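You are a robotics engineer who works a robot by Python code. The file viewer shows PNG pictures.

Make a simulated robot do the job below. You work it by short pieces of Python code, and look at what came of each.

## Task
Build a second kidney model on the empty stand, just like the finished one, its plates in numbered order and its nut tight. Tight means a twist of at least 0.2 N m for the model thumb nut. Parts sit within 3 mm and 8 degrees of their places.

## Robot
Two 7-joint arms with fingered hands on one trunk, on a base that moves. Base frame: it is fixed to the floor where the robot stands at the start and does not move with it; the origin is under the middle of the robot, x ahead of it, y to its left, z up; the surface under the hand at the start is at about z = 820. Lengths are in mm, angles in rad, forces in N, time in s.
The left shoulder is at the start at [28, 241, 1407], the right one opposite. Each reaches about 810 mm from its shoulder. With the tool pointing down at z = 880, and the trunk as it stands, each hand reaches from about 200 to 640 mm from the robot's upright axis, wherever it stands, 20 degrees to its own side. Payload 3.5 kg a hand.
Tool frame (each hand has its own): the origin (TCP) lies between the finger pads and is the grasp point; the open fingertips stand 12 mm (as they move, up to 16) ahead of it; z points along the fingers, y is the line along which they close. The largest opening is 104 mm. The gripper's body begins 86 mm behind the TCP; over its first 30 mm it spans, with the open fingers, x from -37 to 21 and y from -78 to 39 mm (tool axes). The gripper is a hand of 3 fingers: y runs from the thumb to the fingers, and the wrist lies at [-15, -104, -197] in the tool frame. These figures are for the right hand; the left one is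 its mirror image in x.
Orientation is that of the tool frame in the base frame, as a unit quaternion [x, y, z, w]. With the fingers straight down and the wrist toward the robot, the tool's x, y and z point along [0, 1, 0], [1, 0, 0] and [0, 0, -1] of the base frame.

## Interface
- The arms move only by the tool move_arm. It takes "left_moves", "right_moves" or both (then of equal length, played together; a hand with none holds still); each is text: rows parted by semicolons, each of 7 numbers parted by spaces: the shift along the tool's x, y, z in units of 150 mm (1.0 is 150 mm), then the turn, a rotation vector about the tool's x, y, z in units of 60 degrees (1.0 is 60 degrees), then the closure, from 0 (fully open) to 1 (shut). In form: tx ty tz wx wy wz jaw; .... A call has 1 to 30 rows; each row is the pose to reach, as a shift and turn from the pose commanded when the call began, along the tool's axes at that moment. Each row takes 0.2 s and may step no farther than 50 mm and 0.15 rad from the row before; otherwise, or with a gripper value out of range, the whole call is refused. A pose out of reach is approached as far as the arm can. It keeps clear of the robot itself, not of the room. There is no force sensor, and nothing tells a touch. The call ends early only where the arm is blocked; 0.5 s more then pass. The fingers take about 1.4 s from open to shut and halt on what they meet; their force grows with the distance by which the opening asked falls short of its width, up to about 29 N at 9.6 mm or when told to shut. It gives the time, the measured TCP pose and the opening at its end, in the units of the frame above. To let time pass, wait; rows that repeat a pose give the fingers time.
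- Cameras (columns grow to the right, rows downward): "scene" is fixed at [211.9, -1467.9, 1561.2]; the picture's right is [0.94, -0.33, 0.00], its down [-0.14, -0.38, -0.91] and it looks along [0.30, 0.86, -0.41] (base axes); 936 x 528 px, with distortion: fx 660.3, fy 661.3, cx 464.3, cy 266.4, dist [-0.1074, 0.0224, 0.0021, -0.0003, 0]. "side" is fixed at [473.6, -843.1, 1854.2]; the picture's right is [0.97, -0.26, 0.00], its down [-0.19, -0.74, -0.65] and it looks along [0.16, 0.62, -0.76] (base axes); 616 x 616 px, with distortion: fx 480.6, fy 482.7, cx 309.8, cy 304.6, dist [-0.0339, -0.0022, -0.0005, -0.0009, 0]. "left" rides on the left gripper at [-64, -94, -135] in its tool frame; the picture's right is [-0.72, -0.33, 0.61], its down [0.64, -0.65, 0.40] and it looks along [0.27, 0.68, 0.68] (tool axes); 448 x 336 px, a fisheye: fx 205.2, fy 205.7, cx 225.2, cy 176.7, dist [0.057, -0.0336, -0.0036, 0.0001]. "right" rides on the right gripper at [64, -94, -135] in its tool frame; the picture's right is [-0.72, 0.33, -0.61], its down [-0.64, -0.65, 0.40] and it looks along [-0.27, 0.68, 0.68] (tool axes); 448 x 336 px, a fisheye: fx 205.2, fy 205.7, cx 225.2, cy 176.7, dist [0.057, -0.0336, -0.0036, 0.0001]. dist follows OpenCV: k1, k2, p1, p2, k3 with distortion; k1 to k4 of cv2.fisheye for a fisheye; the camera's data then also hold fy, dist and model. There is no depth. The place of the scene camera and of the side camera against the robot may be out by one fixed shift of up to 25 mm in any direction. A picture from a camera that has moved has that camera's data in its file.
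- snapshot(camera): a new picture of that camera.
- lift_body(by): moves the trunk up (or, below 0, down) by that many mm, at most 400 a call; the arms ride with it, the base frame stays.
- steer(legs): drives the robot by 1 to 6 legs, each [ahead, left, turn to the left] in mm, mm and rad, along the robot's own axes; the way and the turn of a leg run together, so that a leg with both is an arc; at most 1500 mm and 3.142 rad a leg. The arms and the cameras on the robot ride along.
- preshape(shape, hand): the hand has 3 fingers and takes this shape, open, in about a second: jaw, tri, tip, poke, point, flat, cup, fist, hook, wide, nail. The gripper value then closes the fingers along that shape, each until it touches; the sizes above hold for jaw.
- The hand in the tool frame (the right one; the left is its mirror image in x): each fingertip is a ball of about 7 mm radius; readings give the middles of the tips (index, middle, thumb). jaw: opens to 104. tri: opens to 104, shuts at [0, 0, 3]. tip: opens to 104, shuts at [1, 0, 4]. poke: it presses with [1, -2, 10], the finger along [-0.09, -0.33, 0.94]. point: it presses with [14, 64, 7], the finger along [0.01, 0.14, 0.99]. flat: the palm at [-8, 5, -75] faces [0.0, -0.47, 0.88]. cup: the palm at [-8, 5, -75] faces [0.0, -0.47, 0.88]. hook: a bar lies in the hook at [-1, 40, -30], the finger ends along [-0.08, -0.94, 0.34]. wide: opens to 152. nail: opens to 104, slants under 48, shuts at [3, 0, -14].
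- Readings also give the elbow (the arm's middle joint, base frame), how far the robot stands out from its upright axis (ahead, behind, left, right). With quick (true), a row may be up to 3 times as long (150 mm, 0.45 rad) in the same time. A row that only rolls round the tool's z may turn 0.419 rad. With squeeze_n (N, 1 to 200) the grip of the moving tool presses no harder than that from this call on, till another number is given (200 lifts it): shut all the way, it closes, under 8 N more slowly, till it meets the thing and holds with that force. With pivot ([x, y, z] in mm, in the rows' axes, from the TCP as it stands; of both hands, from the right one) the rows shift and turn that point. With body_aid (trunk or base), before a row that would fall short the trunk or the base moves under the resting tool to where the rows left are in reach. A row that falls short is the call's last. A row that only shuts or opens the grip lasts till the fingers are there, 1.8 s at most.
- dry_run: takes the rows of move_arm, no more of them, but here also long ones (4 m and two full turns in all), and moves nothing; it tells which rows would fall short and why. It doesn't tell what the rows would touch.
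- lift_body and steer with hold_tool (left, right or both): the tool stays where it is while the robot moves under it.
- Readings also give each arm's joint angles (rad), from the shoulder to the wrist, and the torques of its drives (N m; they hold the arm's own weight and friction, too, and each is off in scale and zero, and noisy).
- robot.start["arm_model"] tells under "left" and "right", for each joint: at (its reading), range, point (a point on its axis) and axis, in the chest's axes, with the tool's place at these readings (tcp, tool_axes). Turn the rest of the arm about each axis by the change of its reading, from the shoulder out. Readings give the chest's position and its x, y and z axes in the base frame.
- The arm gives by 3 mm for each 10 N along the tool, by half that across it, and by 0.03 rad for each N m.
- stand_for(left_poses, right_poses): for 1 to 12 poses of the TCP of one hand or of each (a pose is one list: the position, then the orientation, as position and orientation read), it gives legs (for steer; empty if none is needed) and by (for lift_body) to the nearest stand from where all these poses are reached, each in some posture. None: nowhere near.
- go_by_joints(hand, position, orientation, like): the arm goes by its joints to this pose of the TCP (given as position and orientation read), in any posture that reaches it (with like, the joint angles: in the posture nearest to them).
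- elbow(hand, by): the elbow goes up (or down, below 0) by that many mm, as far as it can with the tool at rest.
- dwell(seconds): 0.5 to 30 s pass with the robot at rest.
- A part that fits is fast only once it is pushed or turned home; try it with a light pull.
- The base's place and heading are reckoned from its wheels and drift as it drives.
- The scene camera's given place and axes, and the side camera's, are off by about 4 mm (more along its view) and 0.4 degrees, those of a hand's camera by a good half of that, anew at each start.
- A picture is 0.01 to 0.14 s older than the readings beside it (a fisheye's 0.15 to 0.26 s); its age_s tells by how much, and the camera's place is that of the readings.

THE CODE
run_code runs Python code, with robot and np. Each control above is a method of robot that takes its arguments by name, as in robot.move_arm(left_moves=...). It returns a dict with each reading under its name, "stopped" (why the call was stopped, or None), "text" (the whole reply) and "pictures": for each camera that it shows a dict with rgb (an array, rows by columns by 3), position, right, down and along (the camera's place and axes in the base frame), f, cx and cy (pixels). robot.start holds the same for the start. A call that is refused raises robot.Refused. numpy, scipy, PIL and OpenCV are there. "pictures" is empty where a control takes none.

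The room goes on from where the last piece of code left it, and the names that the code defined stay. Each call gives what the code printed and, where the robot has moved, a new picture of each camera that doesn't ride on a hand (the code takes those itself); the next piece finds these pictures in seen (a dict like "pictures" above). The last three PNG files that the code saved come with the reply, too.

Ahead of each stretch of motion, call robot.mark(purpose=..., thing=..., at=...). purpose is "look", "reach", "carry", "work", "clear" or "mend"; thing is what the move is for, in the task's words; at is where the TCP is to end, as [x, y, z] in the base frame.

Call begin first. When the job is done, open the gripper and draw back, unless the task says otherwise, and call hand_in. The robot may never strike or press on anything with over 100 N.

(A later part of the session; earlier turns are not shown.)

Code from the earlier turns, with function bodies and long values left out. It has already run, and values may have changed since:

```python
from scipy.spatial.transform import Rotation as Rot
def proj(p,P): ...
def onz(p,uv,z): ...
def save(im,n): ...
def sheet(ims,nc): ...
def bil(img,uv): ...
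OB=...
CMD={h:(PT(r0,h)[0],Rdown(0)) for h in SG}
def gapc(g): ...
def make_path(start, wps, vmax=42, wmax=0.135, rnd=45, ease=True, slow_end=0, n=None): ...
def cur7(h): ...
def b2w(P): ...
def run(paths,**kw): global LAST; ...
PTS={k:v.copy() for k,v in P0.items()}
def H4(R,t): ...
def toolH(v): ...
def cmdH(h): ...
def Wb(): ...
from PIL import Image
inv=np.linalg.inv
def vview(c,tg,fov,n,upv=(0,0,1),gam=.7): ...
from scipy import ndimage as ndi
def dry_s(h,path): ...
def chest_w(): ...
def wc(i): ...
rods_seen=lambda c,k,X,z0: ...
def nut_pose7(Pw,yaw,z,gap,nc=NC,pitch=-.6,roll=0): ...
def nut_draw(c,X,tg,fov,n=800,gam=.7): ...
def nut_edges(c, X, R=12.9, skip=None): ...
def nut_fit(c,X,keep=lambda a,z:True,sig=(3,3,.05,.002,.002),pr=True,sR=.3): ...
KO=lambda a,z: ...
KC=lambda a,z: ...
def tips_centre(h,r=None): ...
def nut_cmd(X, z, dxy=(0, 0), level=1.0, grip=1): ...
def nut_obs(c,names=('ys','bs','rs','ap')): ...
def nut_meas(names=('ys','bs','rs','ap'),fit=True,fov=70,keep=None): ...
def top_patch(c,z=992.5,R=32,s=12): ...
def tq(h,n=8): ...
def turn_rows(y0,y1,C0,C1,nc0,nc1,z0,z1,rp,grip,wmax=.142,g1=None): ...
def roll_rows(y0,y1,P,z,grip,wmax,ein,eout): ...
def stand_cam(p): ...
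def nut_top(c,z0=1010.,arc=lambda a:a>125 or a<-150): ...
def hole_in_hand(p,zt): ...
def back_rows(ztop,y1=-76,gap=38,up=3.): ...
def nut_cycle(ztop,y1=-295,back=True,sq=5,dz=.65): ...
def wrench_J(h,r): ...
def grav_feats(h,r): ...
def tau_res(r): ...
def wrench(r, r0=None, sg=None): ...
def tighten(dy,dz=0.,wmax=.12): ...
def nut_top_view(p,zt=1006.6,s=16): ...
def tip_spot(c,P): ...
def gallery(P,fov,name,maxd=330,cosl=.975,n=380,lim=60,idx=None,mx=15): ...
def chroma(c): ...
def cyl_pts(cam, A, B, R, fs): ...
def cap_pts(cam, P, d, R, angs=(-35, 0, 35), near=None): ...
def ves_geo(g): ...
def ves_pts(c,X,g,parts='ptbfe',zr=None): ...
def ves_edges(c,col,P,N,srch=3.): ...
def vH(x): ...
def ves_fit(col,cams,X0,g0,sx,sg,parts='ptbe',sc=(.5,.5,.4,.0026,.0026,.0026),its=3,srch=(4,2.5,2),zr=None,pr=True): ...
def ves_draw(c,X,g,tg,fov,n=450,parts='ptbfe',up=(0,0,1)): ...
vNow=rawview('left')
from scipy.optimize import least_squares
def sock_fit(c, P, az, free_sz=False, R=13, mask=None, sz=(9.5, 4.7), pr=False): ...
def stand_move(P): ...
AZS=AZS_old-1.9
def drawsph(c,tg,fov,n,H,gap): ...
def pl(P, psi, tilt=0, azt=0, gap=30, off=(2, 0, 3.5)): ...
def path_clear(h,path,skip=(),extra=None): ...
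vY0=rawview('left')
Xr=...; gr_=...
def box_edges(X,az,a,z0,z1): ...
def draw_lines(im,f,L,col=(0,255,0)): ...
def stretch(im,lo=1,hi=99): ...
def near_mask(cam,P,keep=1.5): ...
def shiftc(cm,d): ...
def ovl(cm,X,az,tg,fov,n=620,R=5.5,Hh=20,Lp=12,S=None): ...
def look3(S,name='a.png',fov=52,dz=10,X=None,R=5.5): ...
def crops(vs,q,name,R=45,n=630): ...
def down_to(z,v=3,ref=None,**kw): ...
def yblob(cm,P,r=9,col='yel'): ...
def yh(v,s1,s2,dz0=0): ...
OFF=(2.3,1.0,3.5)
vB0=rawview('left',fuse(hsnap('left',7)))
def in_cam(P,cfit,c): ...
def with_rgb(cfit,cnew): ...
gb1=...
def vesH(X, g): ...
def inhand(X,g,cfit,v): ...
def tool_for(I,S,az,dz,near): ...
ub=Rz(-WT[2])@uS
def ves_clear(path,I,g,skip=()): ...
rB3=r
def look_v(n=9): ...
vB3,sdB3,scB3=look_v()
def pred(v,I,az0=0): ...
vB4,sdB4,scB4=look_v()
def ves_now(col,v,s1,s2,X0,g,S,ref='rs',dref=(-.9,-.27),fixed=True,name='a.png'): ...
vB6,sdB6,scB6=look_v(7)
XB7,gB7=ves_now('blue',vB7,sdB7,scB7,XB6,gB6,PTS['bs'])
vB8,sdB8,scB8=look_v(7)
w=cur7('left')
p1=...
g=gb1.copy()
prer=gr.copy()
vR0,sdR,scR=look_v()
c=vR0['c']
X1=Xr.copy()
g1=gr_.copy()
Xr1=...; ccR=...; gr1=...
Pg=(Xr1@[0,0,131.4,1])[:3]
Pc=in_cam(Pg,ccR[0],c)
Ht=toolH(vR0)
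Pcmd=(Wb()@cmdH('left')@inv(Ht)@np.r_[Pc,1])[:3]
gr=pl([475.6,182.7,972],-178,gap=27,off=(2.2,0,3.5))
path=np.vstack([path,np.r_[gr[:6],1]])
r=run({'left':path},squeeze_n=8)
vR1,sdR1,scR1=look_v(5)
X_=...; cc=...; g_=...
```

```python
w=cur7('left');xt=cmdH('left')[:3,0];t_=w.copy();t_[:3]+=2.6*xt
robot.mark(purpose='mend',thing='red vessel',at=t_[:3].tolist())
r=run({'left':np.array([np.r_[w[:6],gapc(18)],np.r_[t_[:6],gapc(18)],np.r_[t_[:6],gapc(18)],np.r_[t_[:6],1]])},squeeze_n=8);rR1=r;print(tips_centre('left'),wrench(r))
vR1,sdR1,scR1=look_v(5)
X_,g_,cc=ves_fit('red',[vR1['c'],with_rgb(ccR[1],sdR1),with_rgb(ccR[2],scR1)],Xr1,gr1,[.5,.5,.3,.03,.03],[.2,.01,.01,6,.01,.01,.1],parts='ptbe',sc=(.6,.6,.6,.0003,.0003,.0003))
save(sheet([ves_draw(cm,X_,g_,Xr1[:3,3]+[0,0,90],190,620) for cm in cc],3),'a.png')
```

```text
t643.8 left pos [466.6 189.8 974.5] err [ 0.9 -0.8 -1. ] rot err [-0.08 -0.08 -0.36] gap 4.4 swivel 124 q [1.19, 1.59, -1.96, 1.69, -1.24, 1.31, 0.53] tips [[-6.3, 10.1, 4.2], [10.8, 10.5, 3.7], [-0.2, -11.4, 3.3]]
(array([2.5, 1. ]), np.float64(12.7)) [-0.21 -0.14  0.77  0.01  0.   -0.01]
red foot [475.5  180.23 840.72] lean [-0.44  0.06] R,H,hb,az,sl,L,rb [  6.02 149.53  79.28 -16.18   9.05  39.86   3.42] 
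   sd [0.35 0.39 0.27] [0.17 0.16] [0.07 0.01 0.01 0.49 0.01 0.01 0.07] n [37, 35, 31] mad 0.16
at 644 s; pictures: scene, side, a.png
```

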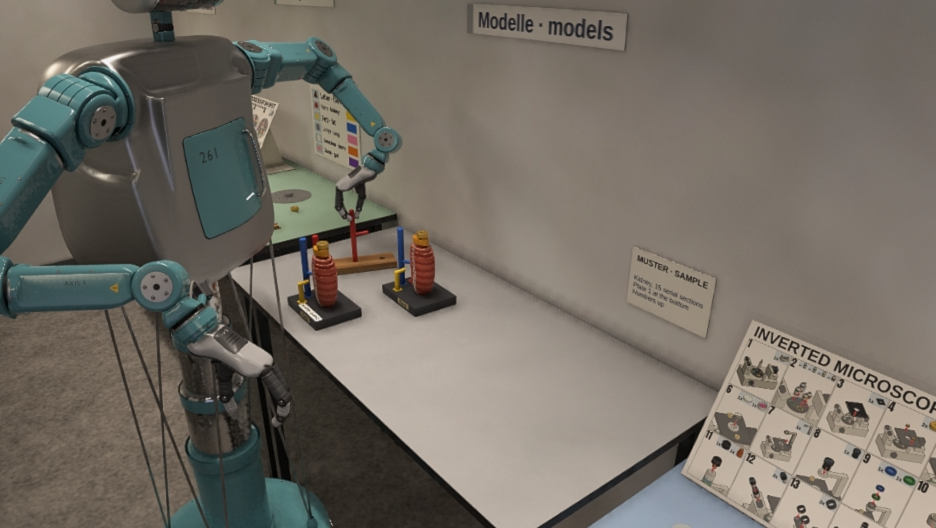

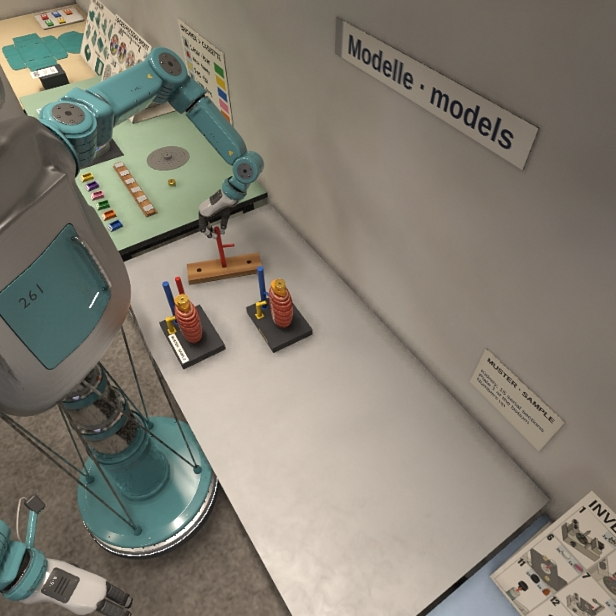

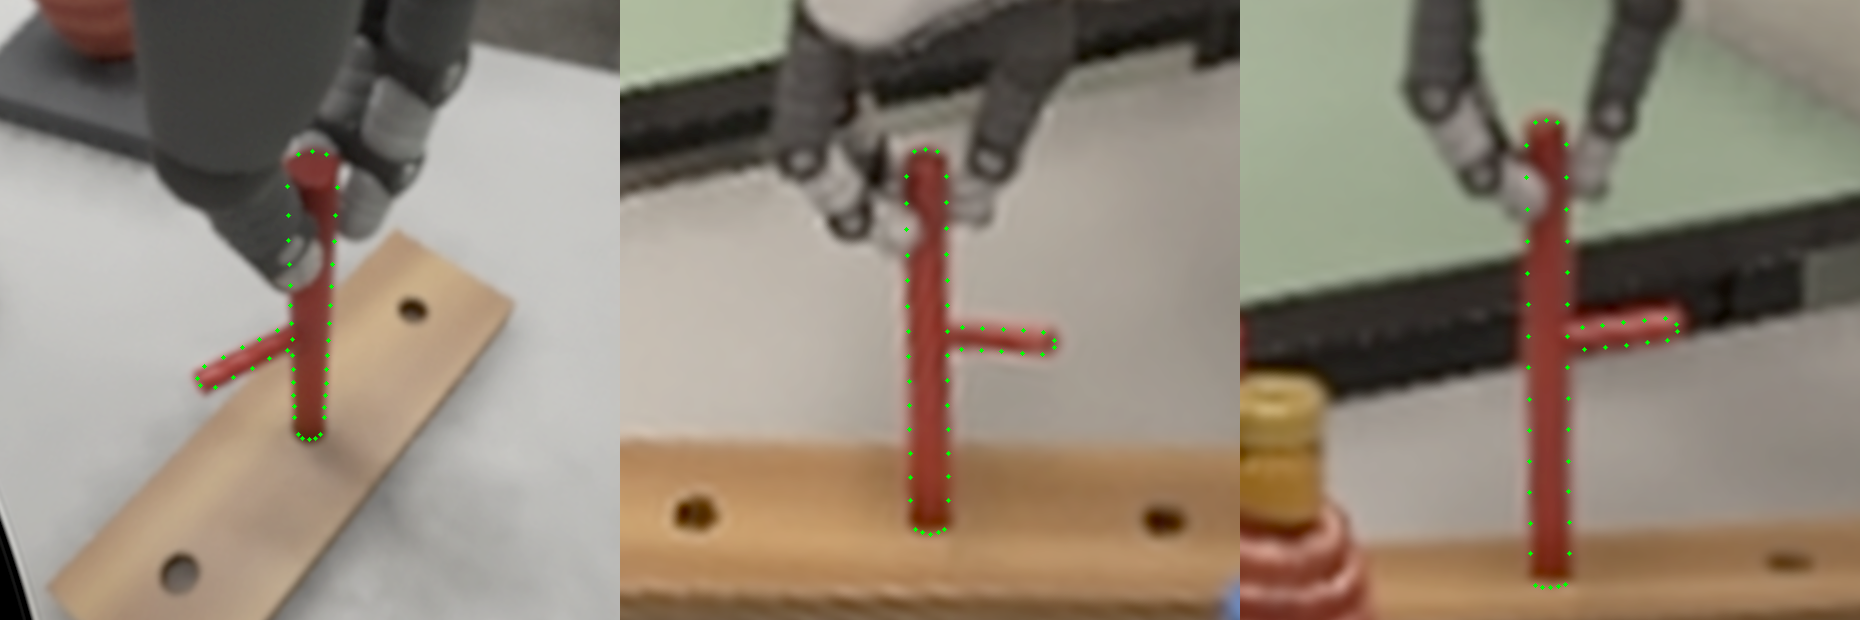

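```python
robot.mark(purpose='carry',thing='red vessel',at=pl(PTS['rs']+[0,0,131],-254,off=OFF)[:3].tolist())
w=cur7('left');r=run({'left':make_path(w,[w+[0,0,38,0,0,0,0]],vmax=9,slow_end=3)});print(tips_centre('left'),wrench(r))
vR2,sdR2,scR2=look_v();X0=X_.copy();X0[2,3]+=38.3;gR2=g_
for its in(1,2):
    XR2,gR2,cc=ves_fit('red',[vR2['c'],with_rgb(ccR[1],sdR2),with_rgb(ccR[2],scR2)],X0,gR2,[3,3,1,.03,.03],[.2,.01,.01,6,.01,.01,.1],parts='ptbef',sc=(.6,.6,.6,.0003,.0003,.0003));X0=XR2.copy()
save(sheet([ves_draw(cm,XR2,gR2,XR2[:3,3]+[0,0,70],190,620) for cm in cc]+[stretch(vview(cm,XR2[:3,3]+[0,0,-8],60,620)) for cm in cc],3),'a.png')
IR=inhand(XR2,gR2,cc[0],vR2);print(IR.round(3))
AZR=AZS-180+(-21.4+1.7);hr=tool_for(IR,PTS['rs'],AZR,22,-250);print(AZR,hr)
```

```text
t645.4 left pos [ 465.5  190.8 1012.6] err [-0.2  0.2 -0.9] rot err [-0.08 -0.24 -0.36] gap 5.9 swivel 118 q [1.23, 1.68, -1.87, 1.78, -1.26, 1.43, 0.58] tips [[-6.3, 10.1, 4.2], [10.8, 10.5, 3.7], [-0.2, -11.4, 3.3]]
(array([2.5, 1. ]), np.float64(12.7)) [-0.12 -0.2   1.37  0.01  0.    0.  ]
red foot [477.52 183.78 880.34] lean [-1.51 -1.3 ] R,H,hb,az,sl,L,rb [  5.96 149.53  79.28 -16.24   9.05  39.86   3.36] 
   sd [0.43 0.56 0.5 ] [0.13 0.13] [0.07 0.01 0.01 0.41 0.01 0.01 0.07] n [42, 39, 28] mad 0.19
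red foot [477.62 183.91 880.81] lean [-1.5  -1.28] R,H,hb,az,sl,L,rb [  5.94 149.53  79.28 -16.12   9.05  39.86   3.32] 
   sd [0.43 0.56 0.5 ] [0.13 0.13] [0.07 0.01 0.01 0.4  0.01 0.01 0.07] n [42, 38, 28] mad 0.16
[[  0.308  -0.951   0.022  -1.198]
 [ -0.951  -0.307   0.024  -2.401]
 [ -0.016  -0.029  -0.999 132.128]
 [  0.      0.      0.      1.   ]]
-93.68131236412698 [ 586.727   10.769  998.705 -255.291    1.289   -1.397    1.   ]
at 645 s; pictures: scene, side, a.png
```

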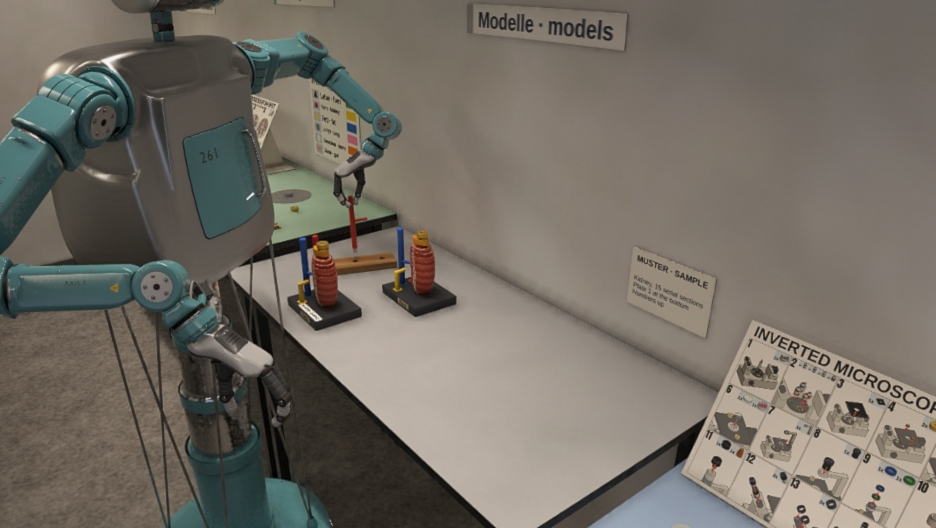

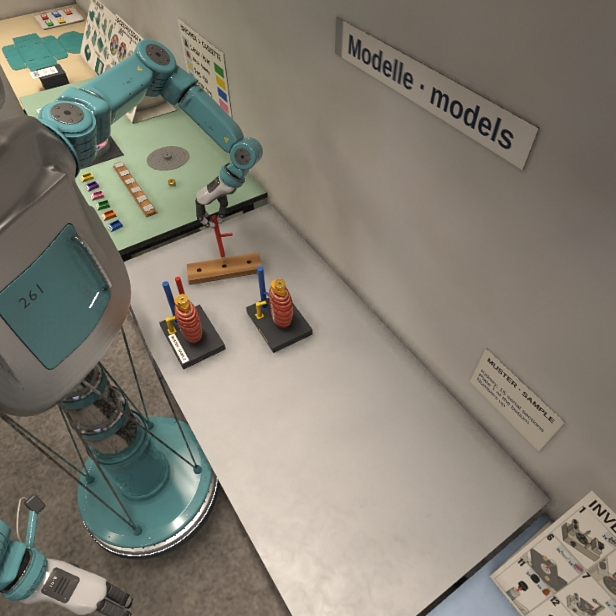

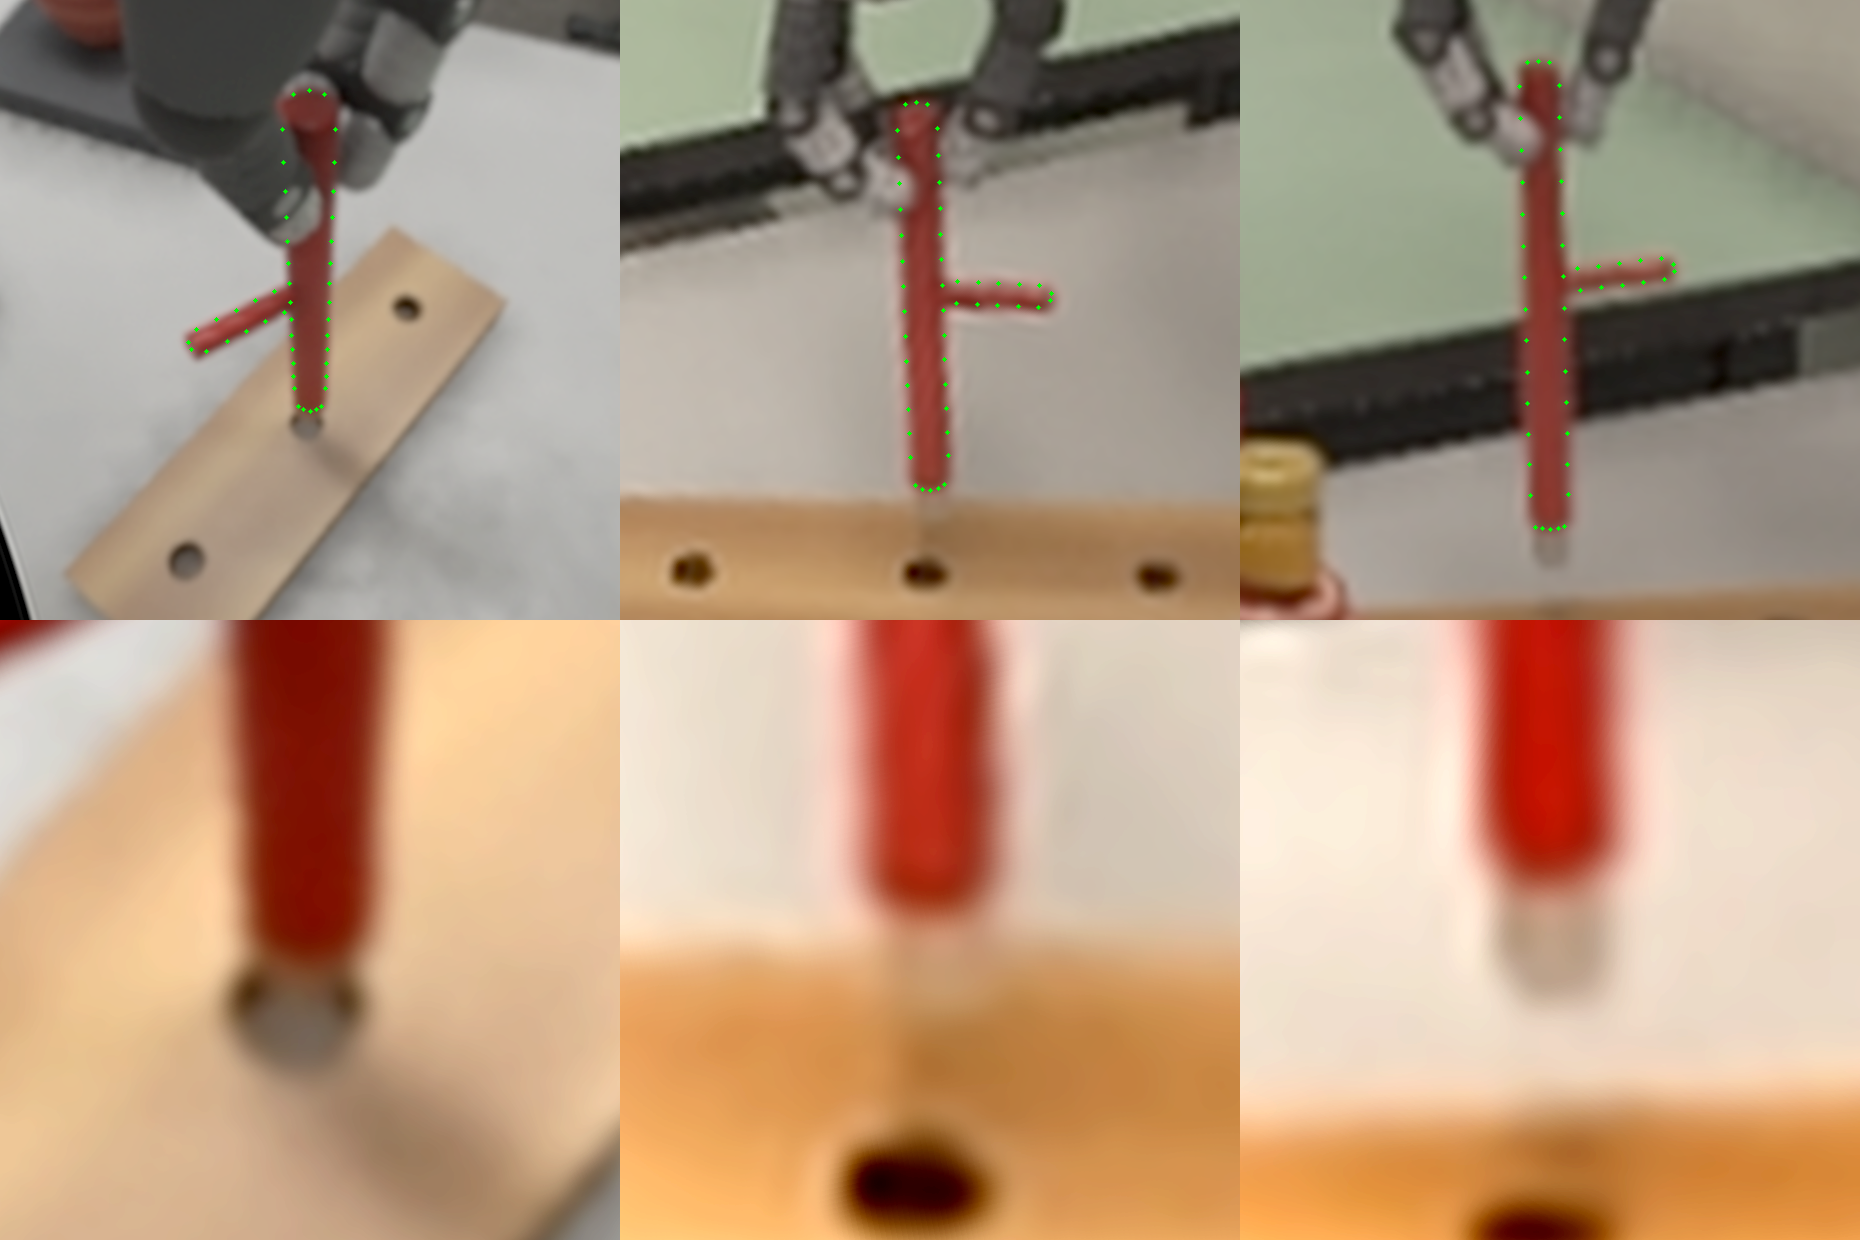

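```python
for k in('red','red2'): OB.pop(k,None)
hr=tool_for(IR,PTS['rs'],AZR,23,-250);w=cur7('left')
path=make_path(w,[np.r_[hr[:3]+ub*50+[6,0,10],hr[3]+10,hr[4:]],np.r_[hr[:3]+ub*4+[1,0,5],hr[3:]],hr],vmax=22,wmax=.1,rnd=40,slow_end=6)
pc=path.copy();pc[:,6]=gapc(8);print(len(path),path_clear('left',pc));print(ves_clear(path,IR,gR2,('rack','stand','table')));ds=dry_s('left',path);print(ds)
lo=tool_for(IR,PTS['rs'],AZR,-5,-250);lo[6]=gapc(8);op=lo.copy();op[6]=gapc(34);print(path_clear('left',[lo,op]))
```

```text
18 120wall 120wall 120wall 113wall 108wall 104wall 101blue 89blue 77blue 65blue 55blue 45blue 37blue 29blue 22blue 16blue 12blue 11blue
46table 46table 46table 45table 45table 45table 44table 44table 44table 41blue 31blue 23blue 17blue 16blue 17blue 15stack2 10stack2 9stack2
every row is in reach
9blue 15adren
at 645 s; pictures: scene, side
```

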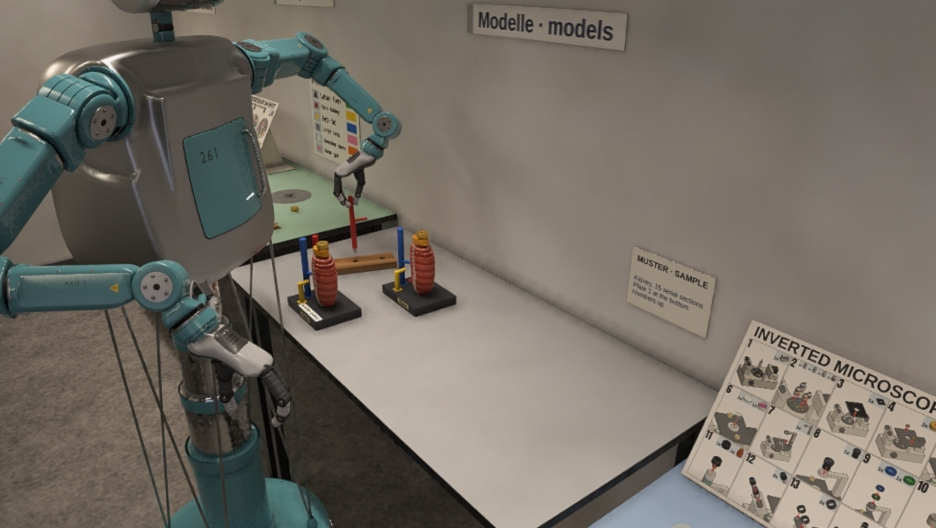

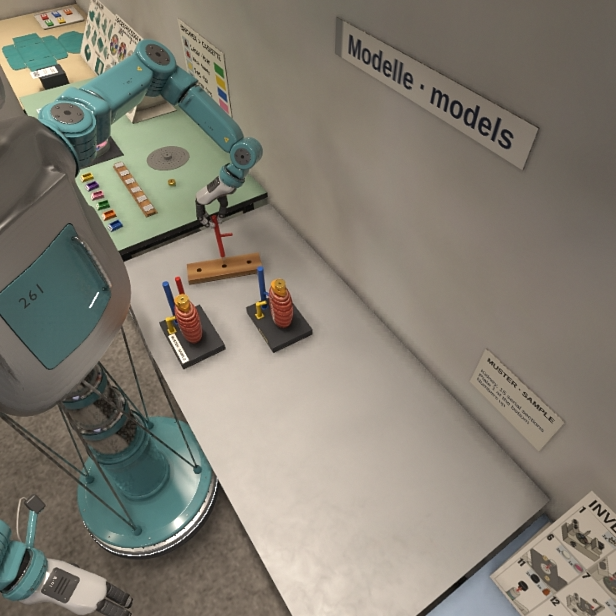

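```python
r=run({'left':path});rR3=r;print(tips_centre('left'),wrench(r))
vR3,sdR3,scR3=look_v(11)
Xp,azp=pred(vR3,IR);g=gR2.copy();g[3]=azp;tg=PTS['rs']+[0,0,85];print(Xp[:3,3].round(2),azp)
save(sheet([ves_draw(cm,Xp,g,tg,200,620) for cm in(vR3['c'],sdR3,scR3)]+[stretch(vview(cm,PTS['rs']+[0,0,12],70,620)) for cm in(vR3['c'],sdR3,scR3)],3),'a.png')
```

```text
t649.4 left pos [587.7   9.9 999.9] err [ 1.  -0.9  0.2] rot err [-0.07 -0.09 -0.33] gap 5.9 swivel 108 q [1.4, 0.93, -1.95, 1.6, -1.72, 1.71, -0.01] tips [[-6.3, 10.1, 4.2], [10.8, 10.5, 3.7], [-0.2, -11.4, 3.3]]
(array([2.5, 1. ]), np.float64(12.7)) [ 0.23 -0.01 -0.08  0.   -0.    0.08]
[593.95   1.09 867.59] -93.88370856087225
at 649 s; pictures: scene, side, a.png
```

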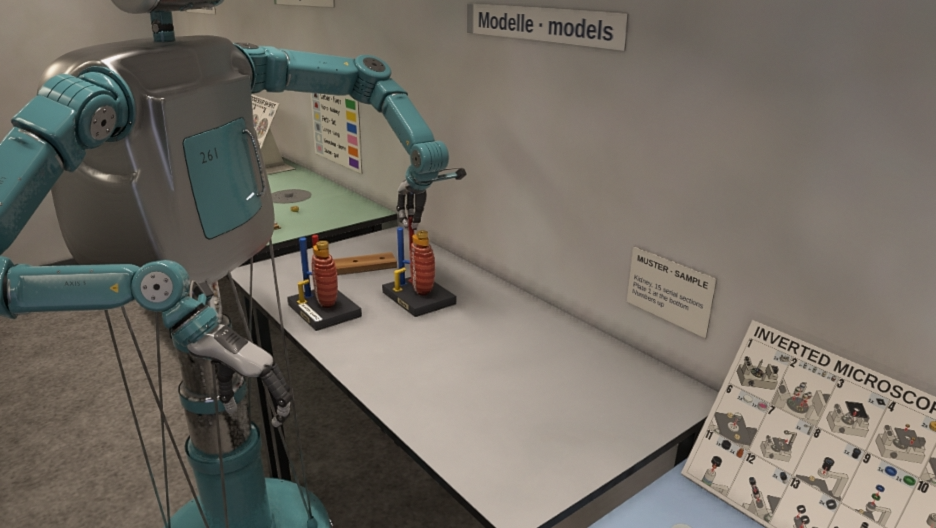

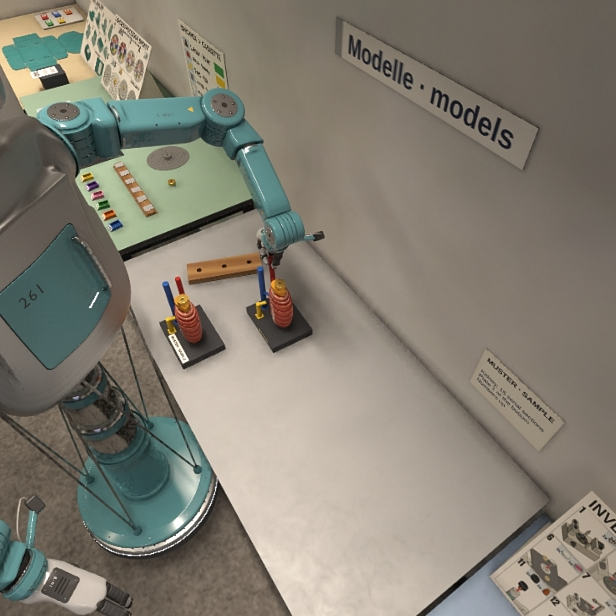

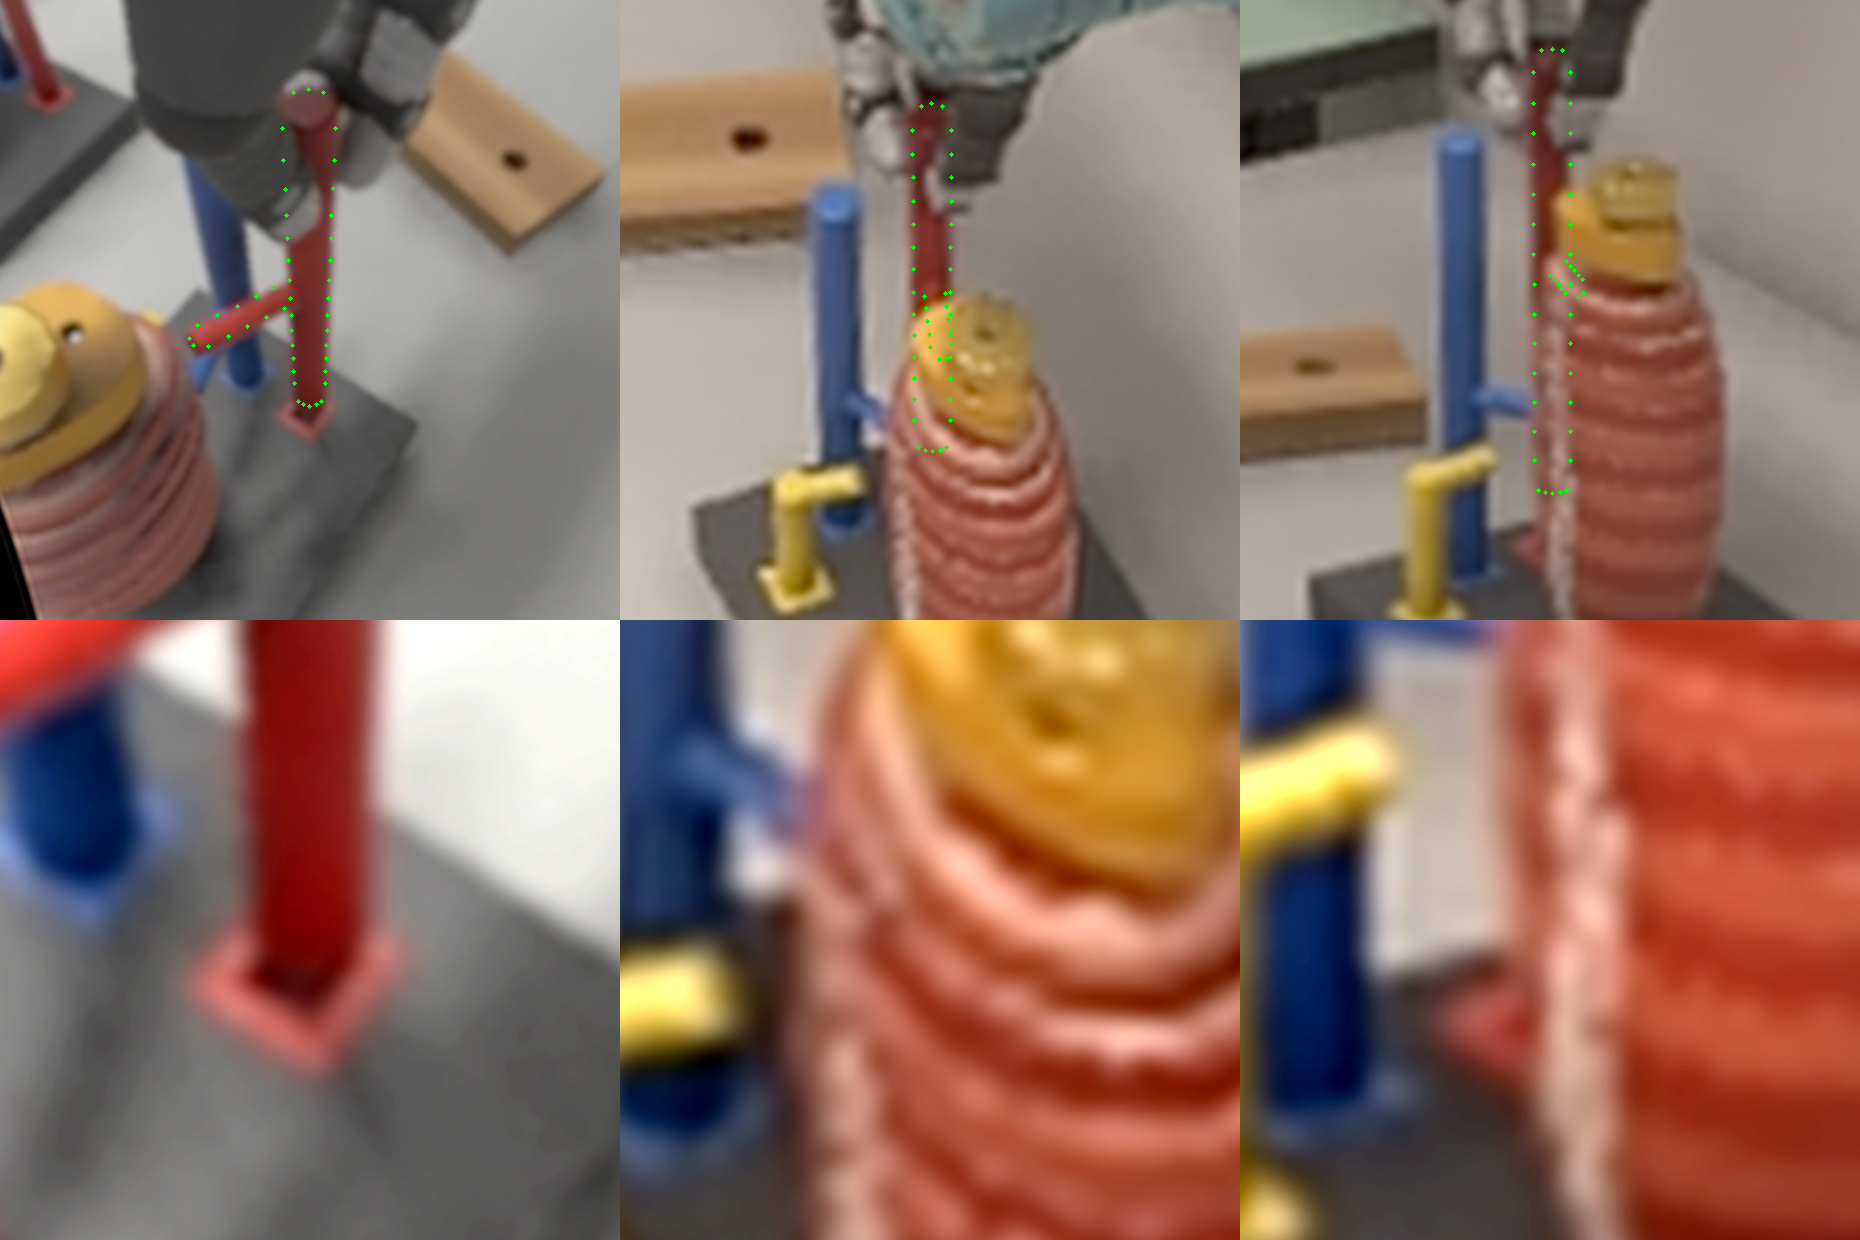

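```python
def sock_fit2(c,P,az,R=12.5,mask=None,sz=(9.65,4.7),blur=.92):
    # like sock_fit, with fixed heading and blur and a sloping background
    P=np.array(P,float);q=proj(c,P+np.array([[a,b,0] for a in(-R*1.6,R*1.6) for b in(-R*1.6,R*1.6)]));x0,y0=np.floor(q.min(0)).astype(int)-3;x1,y1=np.ceil(q.max(0)).astype(int)+3
    ss=4;xs=np.arange(x0*ss,(x1+1)*ss)/ss-(ss-1)/2/ss;ys=np.arange(y0*ss,(y1+1)*ss)/ss-(ss-1)/2/ss;U,V=np.meshgrid(xs,ys);G=onz(c,np.stack([U,V],-1),P[2])[...,:2]
    ds=lambda k:k.reshape(len(ys)//ss,ss,len(xs)//ss,ss,-1).mean((1,3));Gp=ds(G);im=c['rgb'][y0:y1+1,x0:x1+1].astype(float);a=np.radians(az)
    loc=lambda G,x:np.maximum(np.abs((G-x)@[np.cos(a),np.sin(a)]),np.abs((G-x)@[-np.sin(a),np.cos(a)]));w_=np.linalg.norm(G[0,1]-G[0,0])*.7;x=P[:2].copy()
    for it in range(3):
        m=(loc(Gp,x)<R)&(mask(Gp-x+P[:2]) if mask else True);D=(Gp-x)[m]/10
        def f(x):
            d=loc(G,x);k0,k1=[ds(ndi.gaussian_filter(np.clip(.5+(s-d)/w_/2,0,1),blur*ss,mode='nearest'))[...,0][m] for s in sz]
            A=np.c_[1-k0,(1-k0)[:,None]*D,k0-k1,(k0-k1)[:,None]*D,k1];co=np.linalg.lstsq(A.T@A+np.diag([0,.3,.3,0,3,3,0]),A.T@im[m],rcond=None)[0];return (A@co-im[m]).ravel()
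        o=least_squares(f,x,loss='soft_l1',f_scale=4);x=o.x
    return x-P[:2],np.sqrt(np.mean(o.fun**2))
c=vR3['c']
for kp in(-1.5,-3,-4.5): print(kp,sock_fit2(c,PTS['rs'],105.6,mask=near_mask(c,PTS['rs'],kp)))
cB=vB3['c'];print('check on blue',sock_fit2(cB,PTS['bs'],105.6,mask=near_mask(cB,PTS['bs'],-3)),sock_fit2(cB,PTS['rs'],105.6),sock_fit2(cB,PTS['rs'],105.6,mask=near_mask(cB,PTS['rs'],-3)))
dh=sock_fit2(c,PTS['rs'],105.6,mask=near_mask(c,PTS['rs'],-3))[0];chR=shiftc(c,dh)
def inhand_fit(v,I,g,col='red',sx=(.4,.4,.3,.02,.02)):
    # fit about the grip point, with the hand camera alone
    Xp,azp=pred(v,I);g=np.array(g);g[3]=azp;c=v['c'];chroma(c);x=np.zeros(6);S=np.r_[sx,3.];pv=(Xp@[0,0,129,1])[:3]
    def XX(x):
        R=Rot.from_rotvec([x[3],x[4],0]).as_matrix();X=Xp.copy();X[:3,:3]=R@Xp[:3,:3];X[:3,3]=pv+R@(Xp[:3,3]-pv)+x[:3];g_=g.copy();g_[3]+=x[5];return X,g_
    for it in range(3):
        o=ves_edges(c,col,*ves_pts(c,*XX(x),'ptbe'),2.5)
        def f(x): return ((proj(c,ves_pts(c,*XX(x),'ptbe')[0][[a[0] for a in o]])-np.array([a[1] for a in o]))*np.array([a[2] for a in o])).sum(1)/.35
        res=least_squares(lambda x:np.r_[f(x),x/S],x,x_scale=S,loss='soft_l1',f_scale=1.5);x=res.x
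    X,g_=XX(x);print('moved in hand',x[:3].round(2),np.degrees(x[3:5]).round(2),x[5].round(2),'foot',(X[:3,3]-Xp[:3,3]).round(2),len(o));return X,g_
print('as lifted');X2_,_=inhand_fit(vR2,IR,gR2)
print('now');X3_,gR3=inhand_fit(vR3,IR,gR2);X3_[:2,3]-=dh
print('peg end off the hole',((X3_@[0,0,-12,1])[:3]-PTS['rs']).round(2),'lean',np.degrees(X3_[:2,2]).round(2),gR3[3])
Xid=H4(np.eye(3),PTS['rs']+[0,0,23])
save(sheet([ovl(chR,X3_,106,PTS['rs']+[0,0,14],50,R=6.1,Hh=40,S=PTS['rs']),ovl(chR,Xid,106,PTS['rs']+[0,0,14],50,R=6.1,Hh=40,S=PTS['rs']),stretch(vview(chR,PTS['rs']+[0,0,14],50,620))],3),'a.png')
```

```text
-1.5 (array([ 0.276, -1.191]), np.float64(5.6210256710551425))
-3 (array([ 0.677, -1.249]), np.float64(5.761829756338674))
-4.5 (array([4.402, 0.049]), np.float64(6.32886195243629))
check on blue (array([ 0.86 , -1.487]), np.float64(4.3274875771829935)) (array([ 0.582, -1.569]), np.float64(2.7310454037856178)) (array([ 0.415, -1.566]), np.float64(2.013295863515539))
as lifted
moved in hand [-0.09  0.01  0.03] [-0.07 -0.02] 0.18 foot [-0.04 -0.14  0.03] 37
now
moved in hand [ 0.09 -0.1  -0.01] [-0.2  -0.22] 0.4 foot [ 0.6  -0.55 -0.01] 34
peg end off the hole [ 0.74 -0.07 11.01] lean [-0.32  0.21] -93.48492653547851
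at 649 s; pictures: a.png
```

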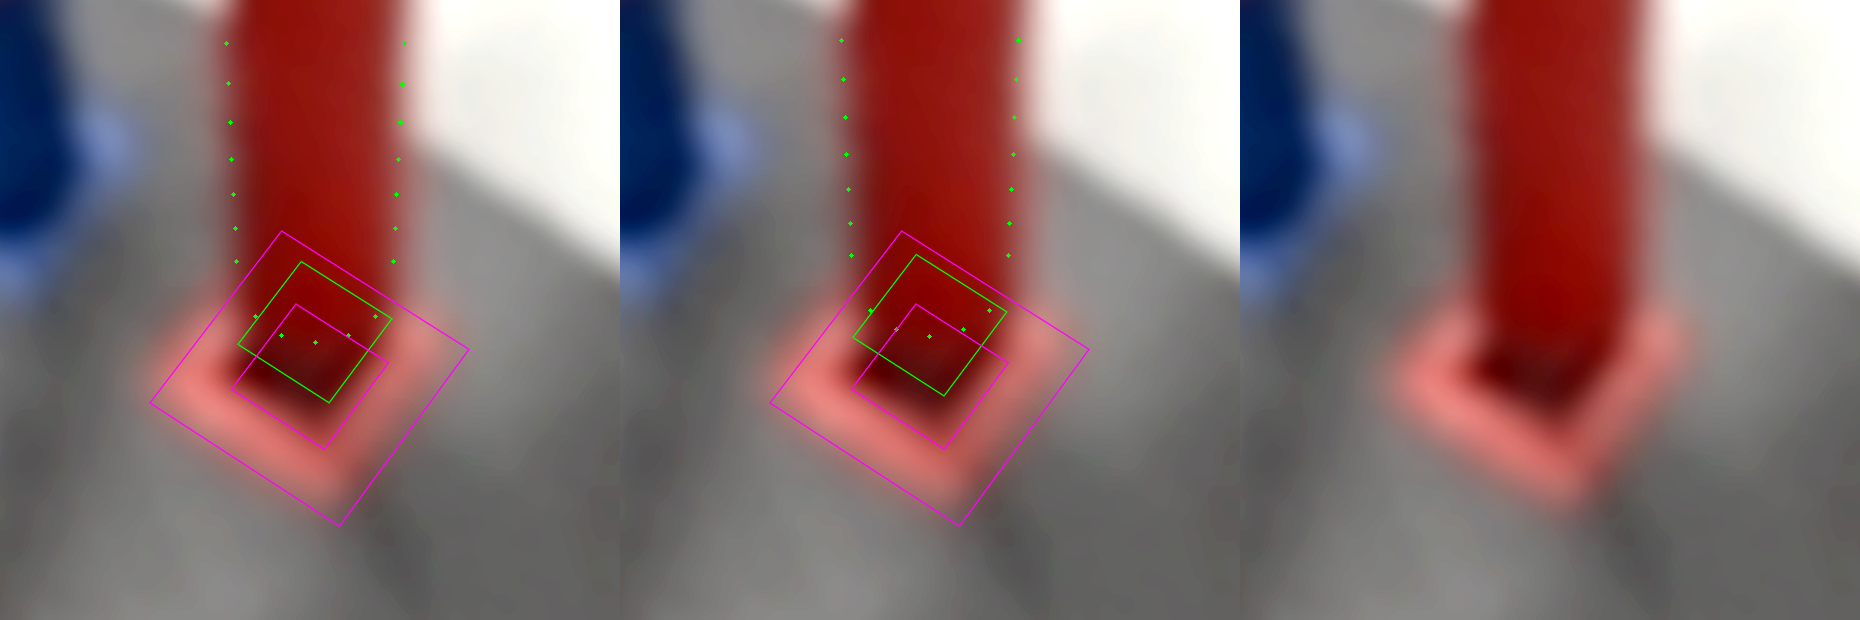

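```python
def frame_edges(c,P,az,col='red',d0=(0,0),half=9.65):
    im=c['rgb'].astype(np.float32);F=im[...,0]-(im[...,1]+im[...,2])/2 if col=='red' else im[...,2]-(im[...,0]+im[...,1])/2;L=im.mean(2);d=np.array(d0,float);s=np.arange(-2.4,4.6,.2);tow=np.array(c['position'][:2])-P[:2];tow/=np.linalg.norm(tow)
    for it in range(3):
        A=[];b=[];rep=[]
        for k in range(4):
            a=np.radians(az+90*k);n=np.array([np.cos(a),np.sin(a)]);t=np.array([-n[1],n[0]])
            if n@tow<.2: continue
            es=[]
            for u in np.linspace(-6,6,7):
                Q=np.c_[P[:2]+d+t*u+(half+s[:,None])*n,np.full(len(s),P[2])];pr=bil(F,proj(c,Q));hi,lo=pr[:4].mean(),pr[-4:].mean();f=np.clip((pr-lo)/(hi-lo),0,1);es.append(s[0]+(f.sum()-.5)*.2)
            A.append(n);b.append(np.median(es));rep.append(np.round(es,1))
        d=d+np.linalg.solve(np.array(A),b)
    return d,rep
for nm,v in(('B3',vB3),('B4',vB4),('B6',vB6),('now0',vNow)):
    x=sock_fit(v['c'],PTS['rs'],106,False,sz=(9.65,4.7));print(nm,'full fit',(x[:2]-PTS['rs'][:2]).round(2),'edges',frame_edges(v['c'],PTS['rs'],105.7)[0].round(2))
d,rep=frame_edges(vR3['c'],PTS['rs'],105.7);print(d.round(2),rep)
```

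```text
B3 full fit [ 0.56 -1.5 ] edges [ 1.45 -2.06]
B4 full fit [ 0.02 -0.82] edges [ 1.12 -1.47]
B6 full fit [-0.06 -0.47] edges [ 0.73 -1.  ]
now0 full fit [-0.56 -0.24] edges [ 1.17 -0.93]
[ 0.34 -1.61] [array([0.1, 0.1, 0.2, 0.3, 0.2, 0.2, 0.1]), array([-0. ,  0. ,  0.1,  0. , -0. , -0.1, -0.1])]
at 649 s; pictures: none, as the robot has not moved
```

```python
w=cur7('left');t_=w+[-1.8,.1,-7.5,0,0,0,0]
r=run({'left':make_path(w,[np.r_[t_[:2],w[2]-4,t_[3:]],t_],vmax=2.5,rnd=2,ease=False,n=4)});rR4=r;print(tips_centre('left'),wrench(r))
vR4,sdR4,scR4=look_v(11)
def red_off(v,name='a.png',sx=(.4,.4,.3,.02,.02)):
    d=frame_edges(v['c'],PTS['rs'],105.7)[0]-[.93,-.58];ch_=shiftc(v['c'],d);X,g=inhand_fit(v,IR,gR2,sx=sx);X[:2,3]-=d;Xp,_=pred(v,IR);Xp[:2,3]-=d
    print('d',d.round(2),'peg end off the hole',((X@[0,0,-12,1])[:3]-PTS['rs']).round(2),'without creep',((Xp@[0,0,-12,1])[:3]-PTS['rs']).round(2),'lean',np.degrees(X[:2,2]).round(2),'az',g[3].round(1))
    Xid=H4(np.eye(3),PTS['rs']+[0,0,X[2,3]-PTS['rs'][2]])
    save(sheet([ovl(ch_,X,106,PTS['rs']+[0,0,14],50,R=6.1,Hh=40,S=PTS['rs']),ovl(ch_,Xid,106,PTS['rs']+[0,0,14],50,R=6.1,Hh=40,S=PTS['rs']),stretch(vview(ch_,PTS['rs']+[0,0,14],50,620))],3),name);return X,g
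X4_,gR4=red_off(vR4)
```

```text
t650.5 left pos [585.9   9.7 993.2] err [ 1.  -1.2  1. ] rot err [-0.07 -0.09 -0.33] gap 5.8 swivel 108 q [1.38, 0.92, -1.95, 1.59, -1.72, 1.7, -0.01] tips [[-6.3, 10.1, 4.2], [11.7, 8.7, 3.7], [-0.2, -11.4, 3.3]]
(array([2. , 0.8]), np.float64(12.5)) [ 0.34 -0.09 -0.02  0.02 -0.    0.06]
moved in hand [-0.07 -0.13  0.04] [-0.07  0.54] 0.33 foot [-1.29 -0.29  0.05] 34
d [-0.28 -0.47] peg end off the hole [-1.88 -0.87  4.78] without creep [-0.47 -0.56  4.73] lean [0.43 0.08] az -93.6
at 651 s; pictures: scene, side, a.png
```

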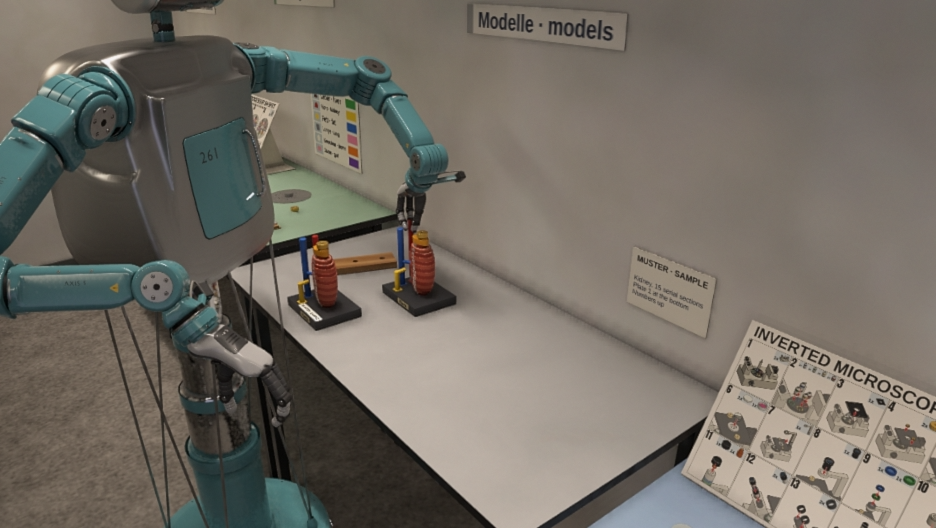

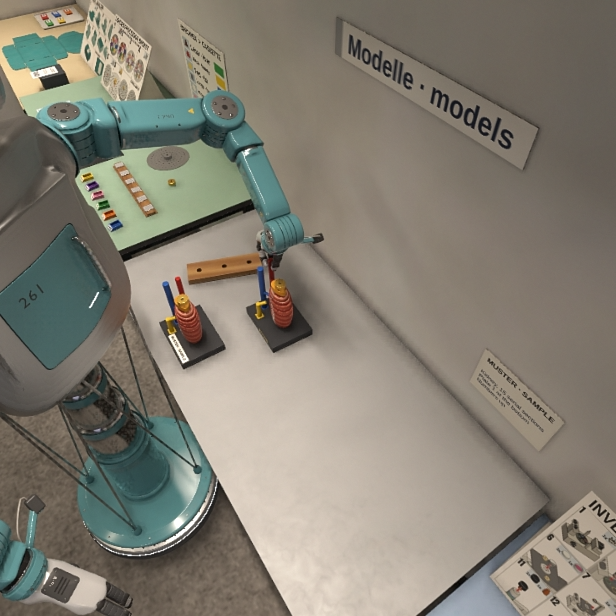

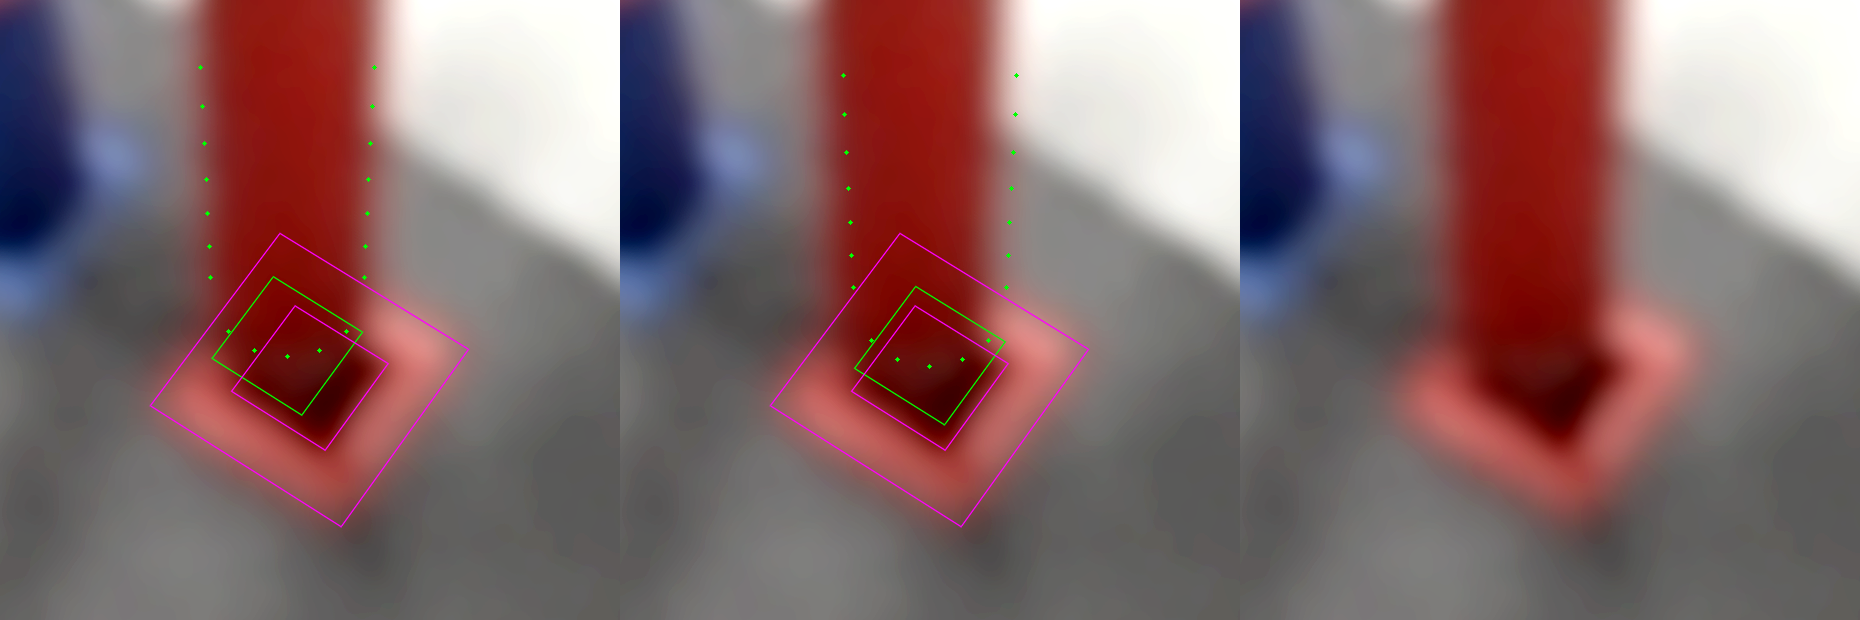

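```python
w=cur7('left');t_=w+[1.6,.85,-3,0,0,0,0]
r=run({'left':np.array([w+(t_-w)*f for f in(.25,.55,.8,1)])});rR5=r;print(tips_centre('left'),wrench(r))
vR5,sdR5,scR5=look_v(11);X5_,gR5=red_off(vR5)
```

```text
t651.8 left pos [588.2  11.9 990.2] err [1.7 0.2 1. ] rot err [-0.07 -0.09 -0.33] gap 6.8 swivel 109 q [1.38, 0.92, -1.95, 1.58, -1.72, 1.7, -0.02] tips [[-6.3, 10.1, 4.2], [11.1, 9.2, 4.0], [-0.2, -11.4, 3.3]]
(array([1.9, 0.8]), np.float64(12.4)) [ 0.2  -0.4  -2.6   0.    0.    0.03]
moved in hand [-0.18 -0.05  0.07] [-0.31  1.37] 0.65 foot [-3.26 -0.76  0.1 ] 34
d [-0.12  0.35] peg end off the hole [-2.39 -0.34  1.66] without creep [1.16 0.49 1.55] lean [1.28 0.33] az -93.2
at 652 s; pictures: scene, side, a.png
```

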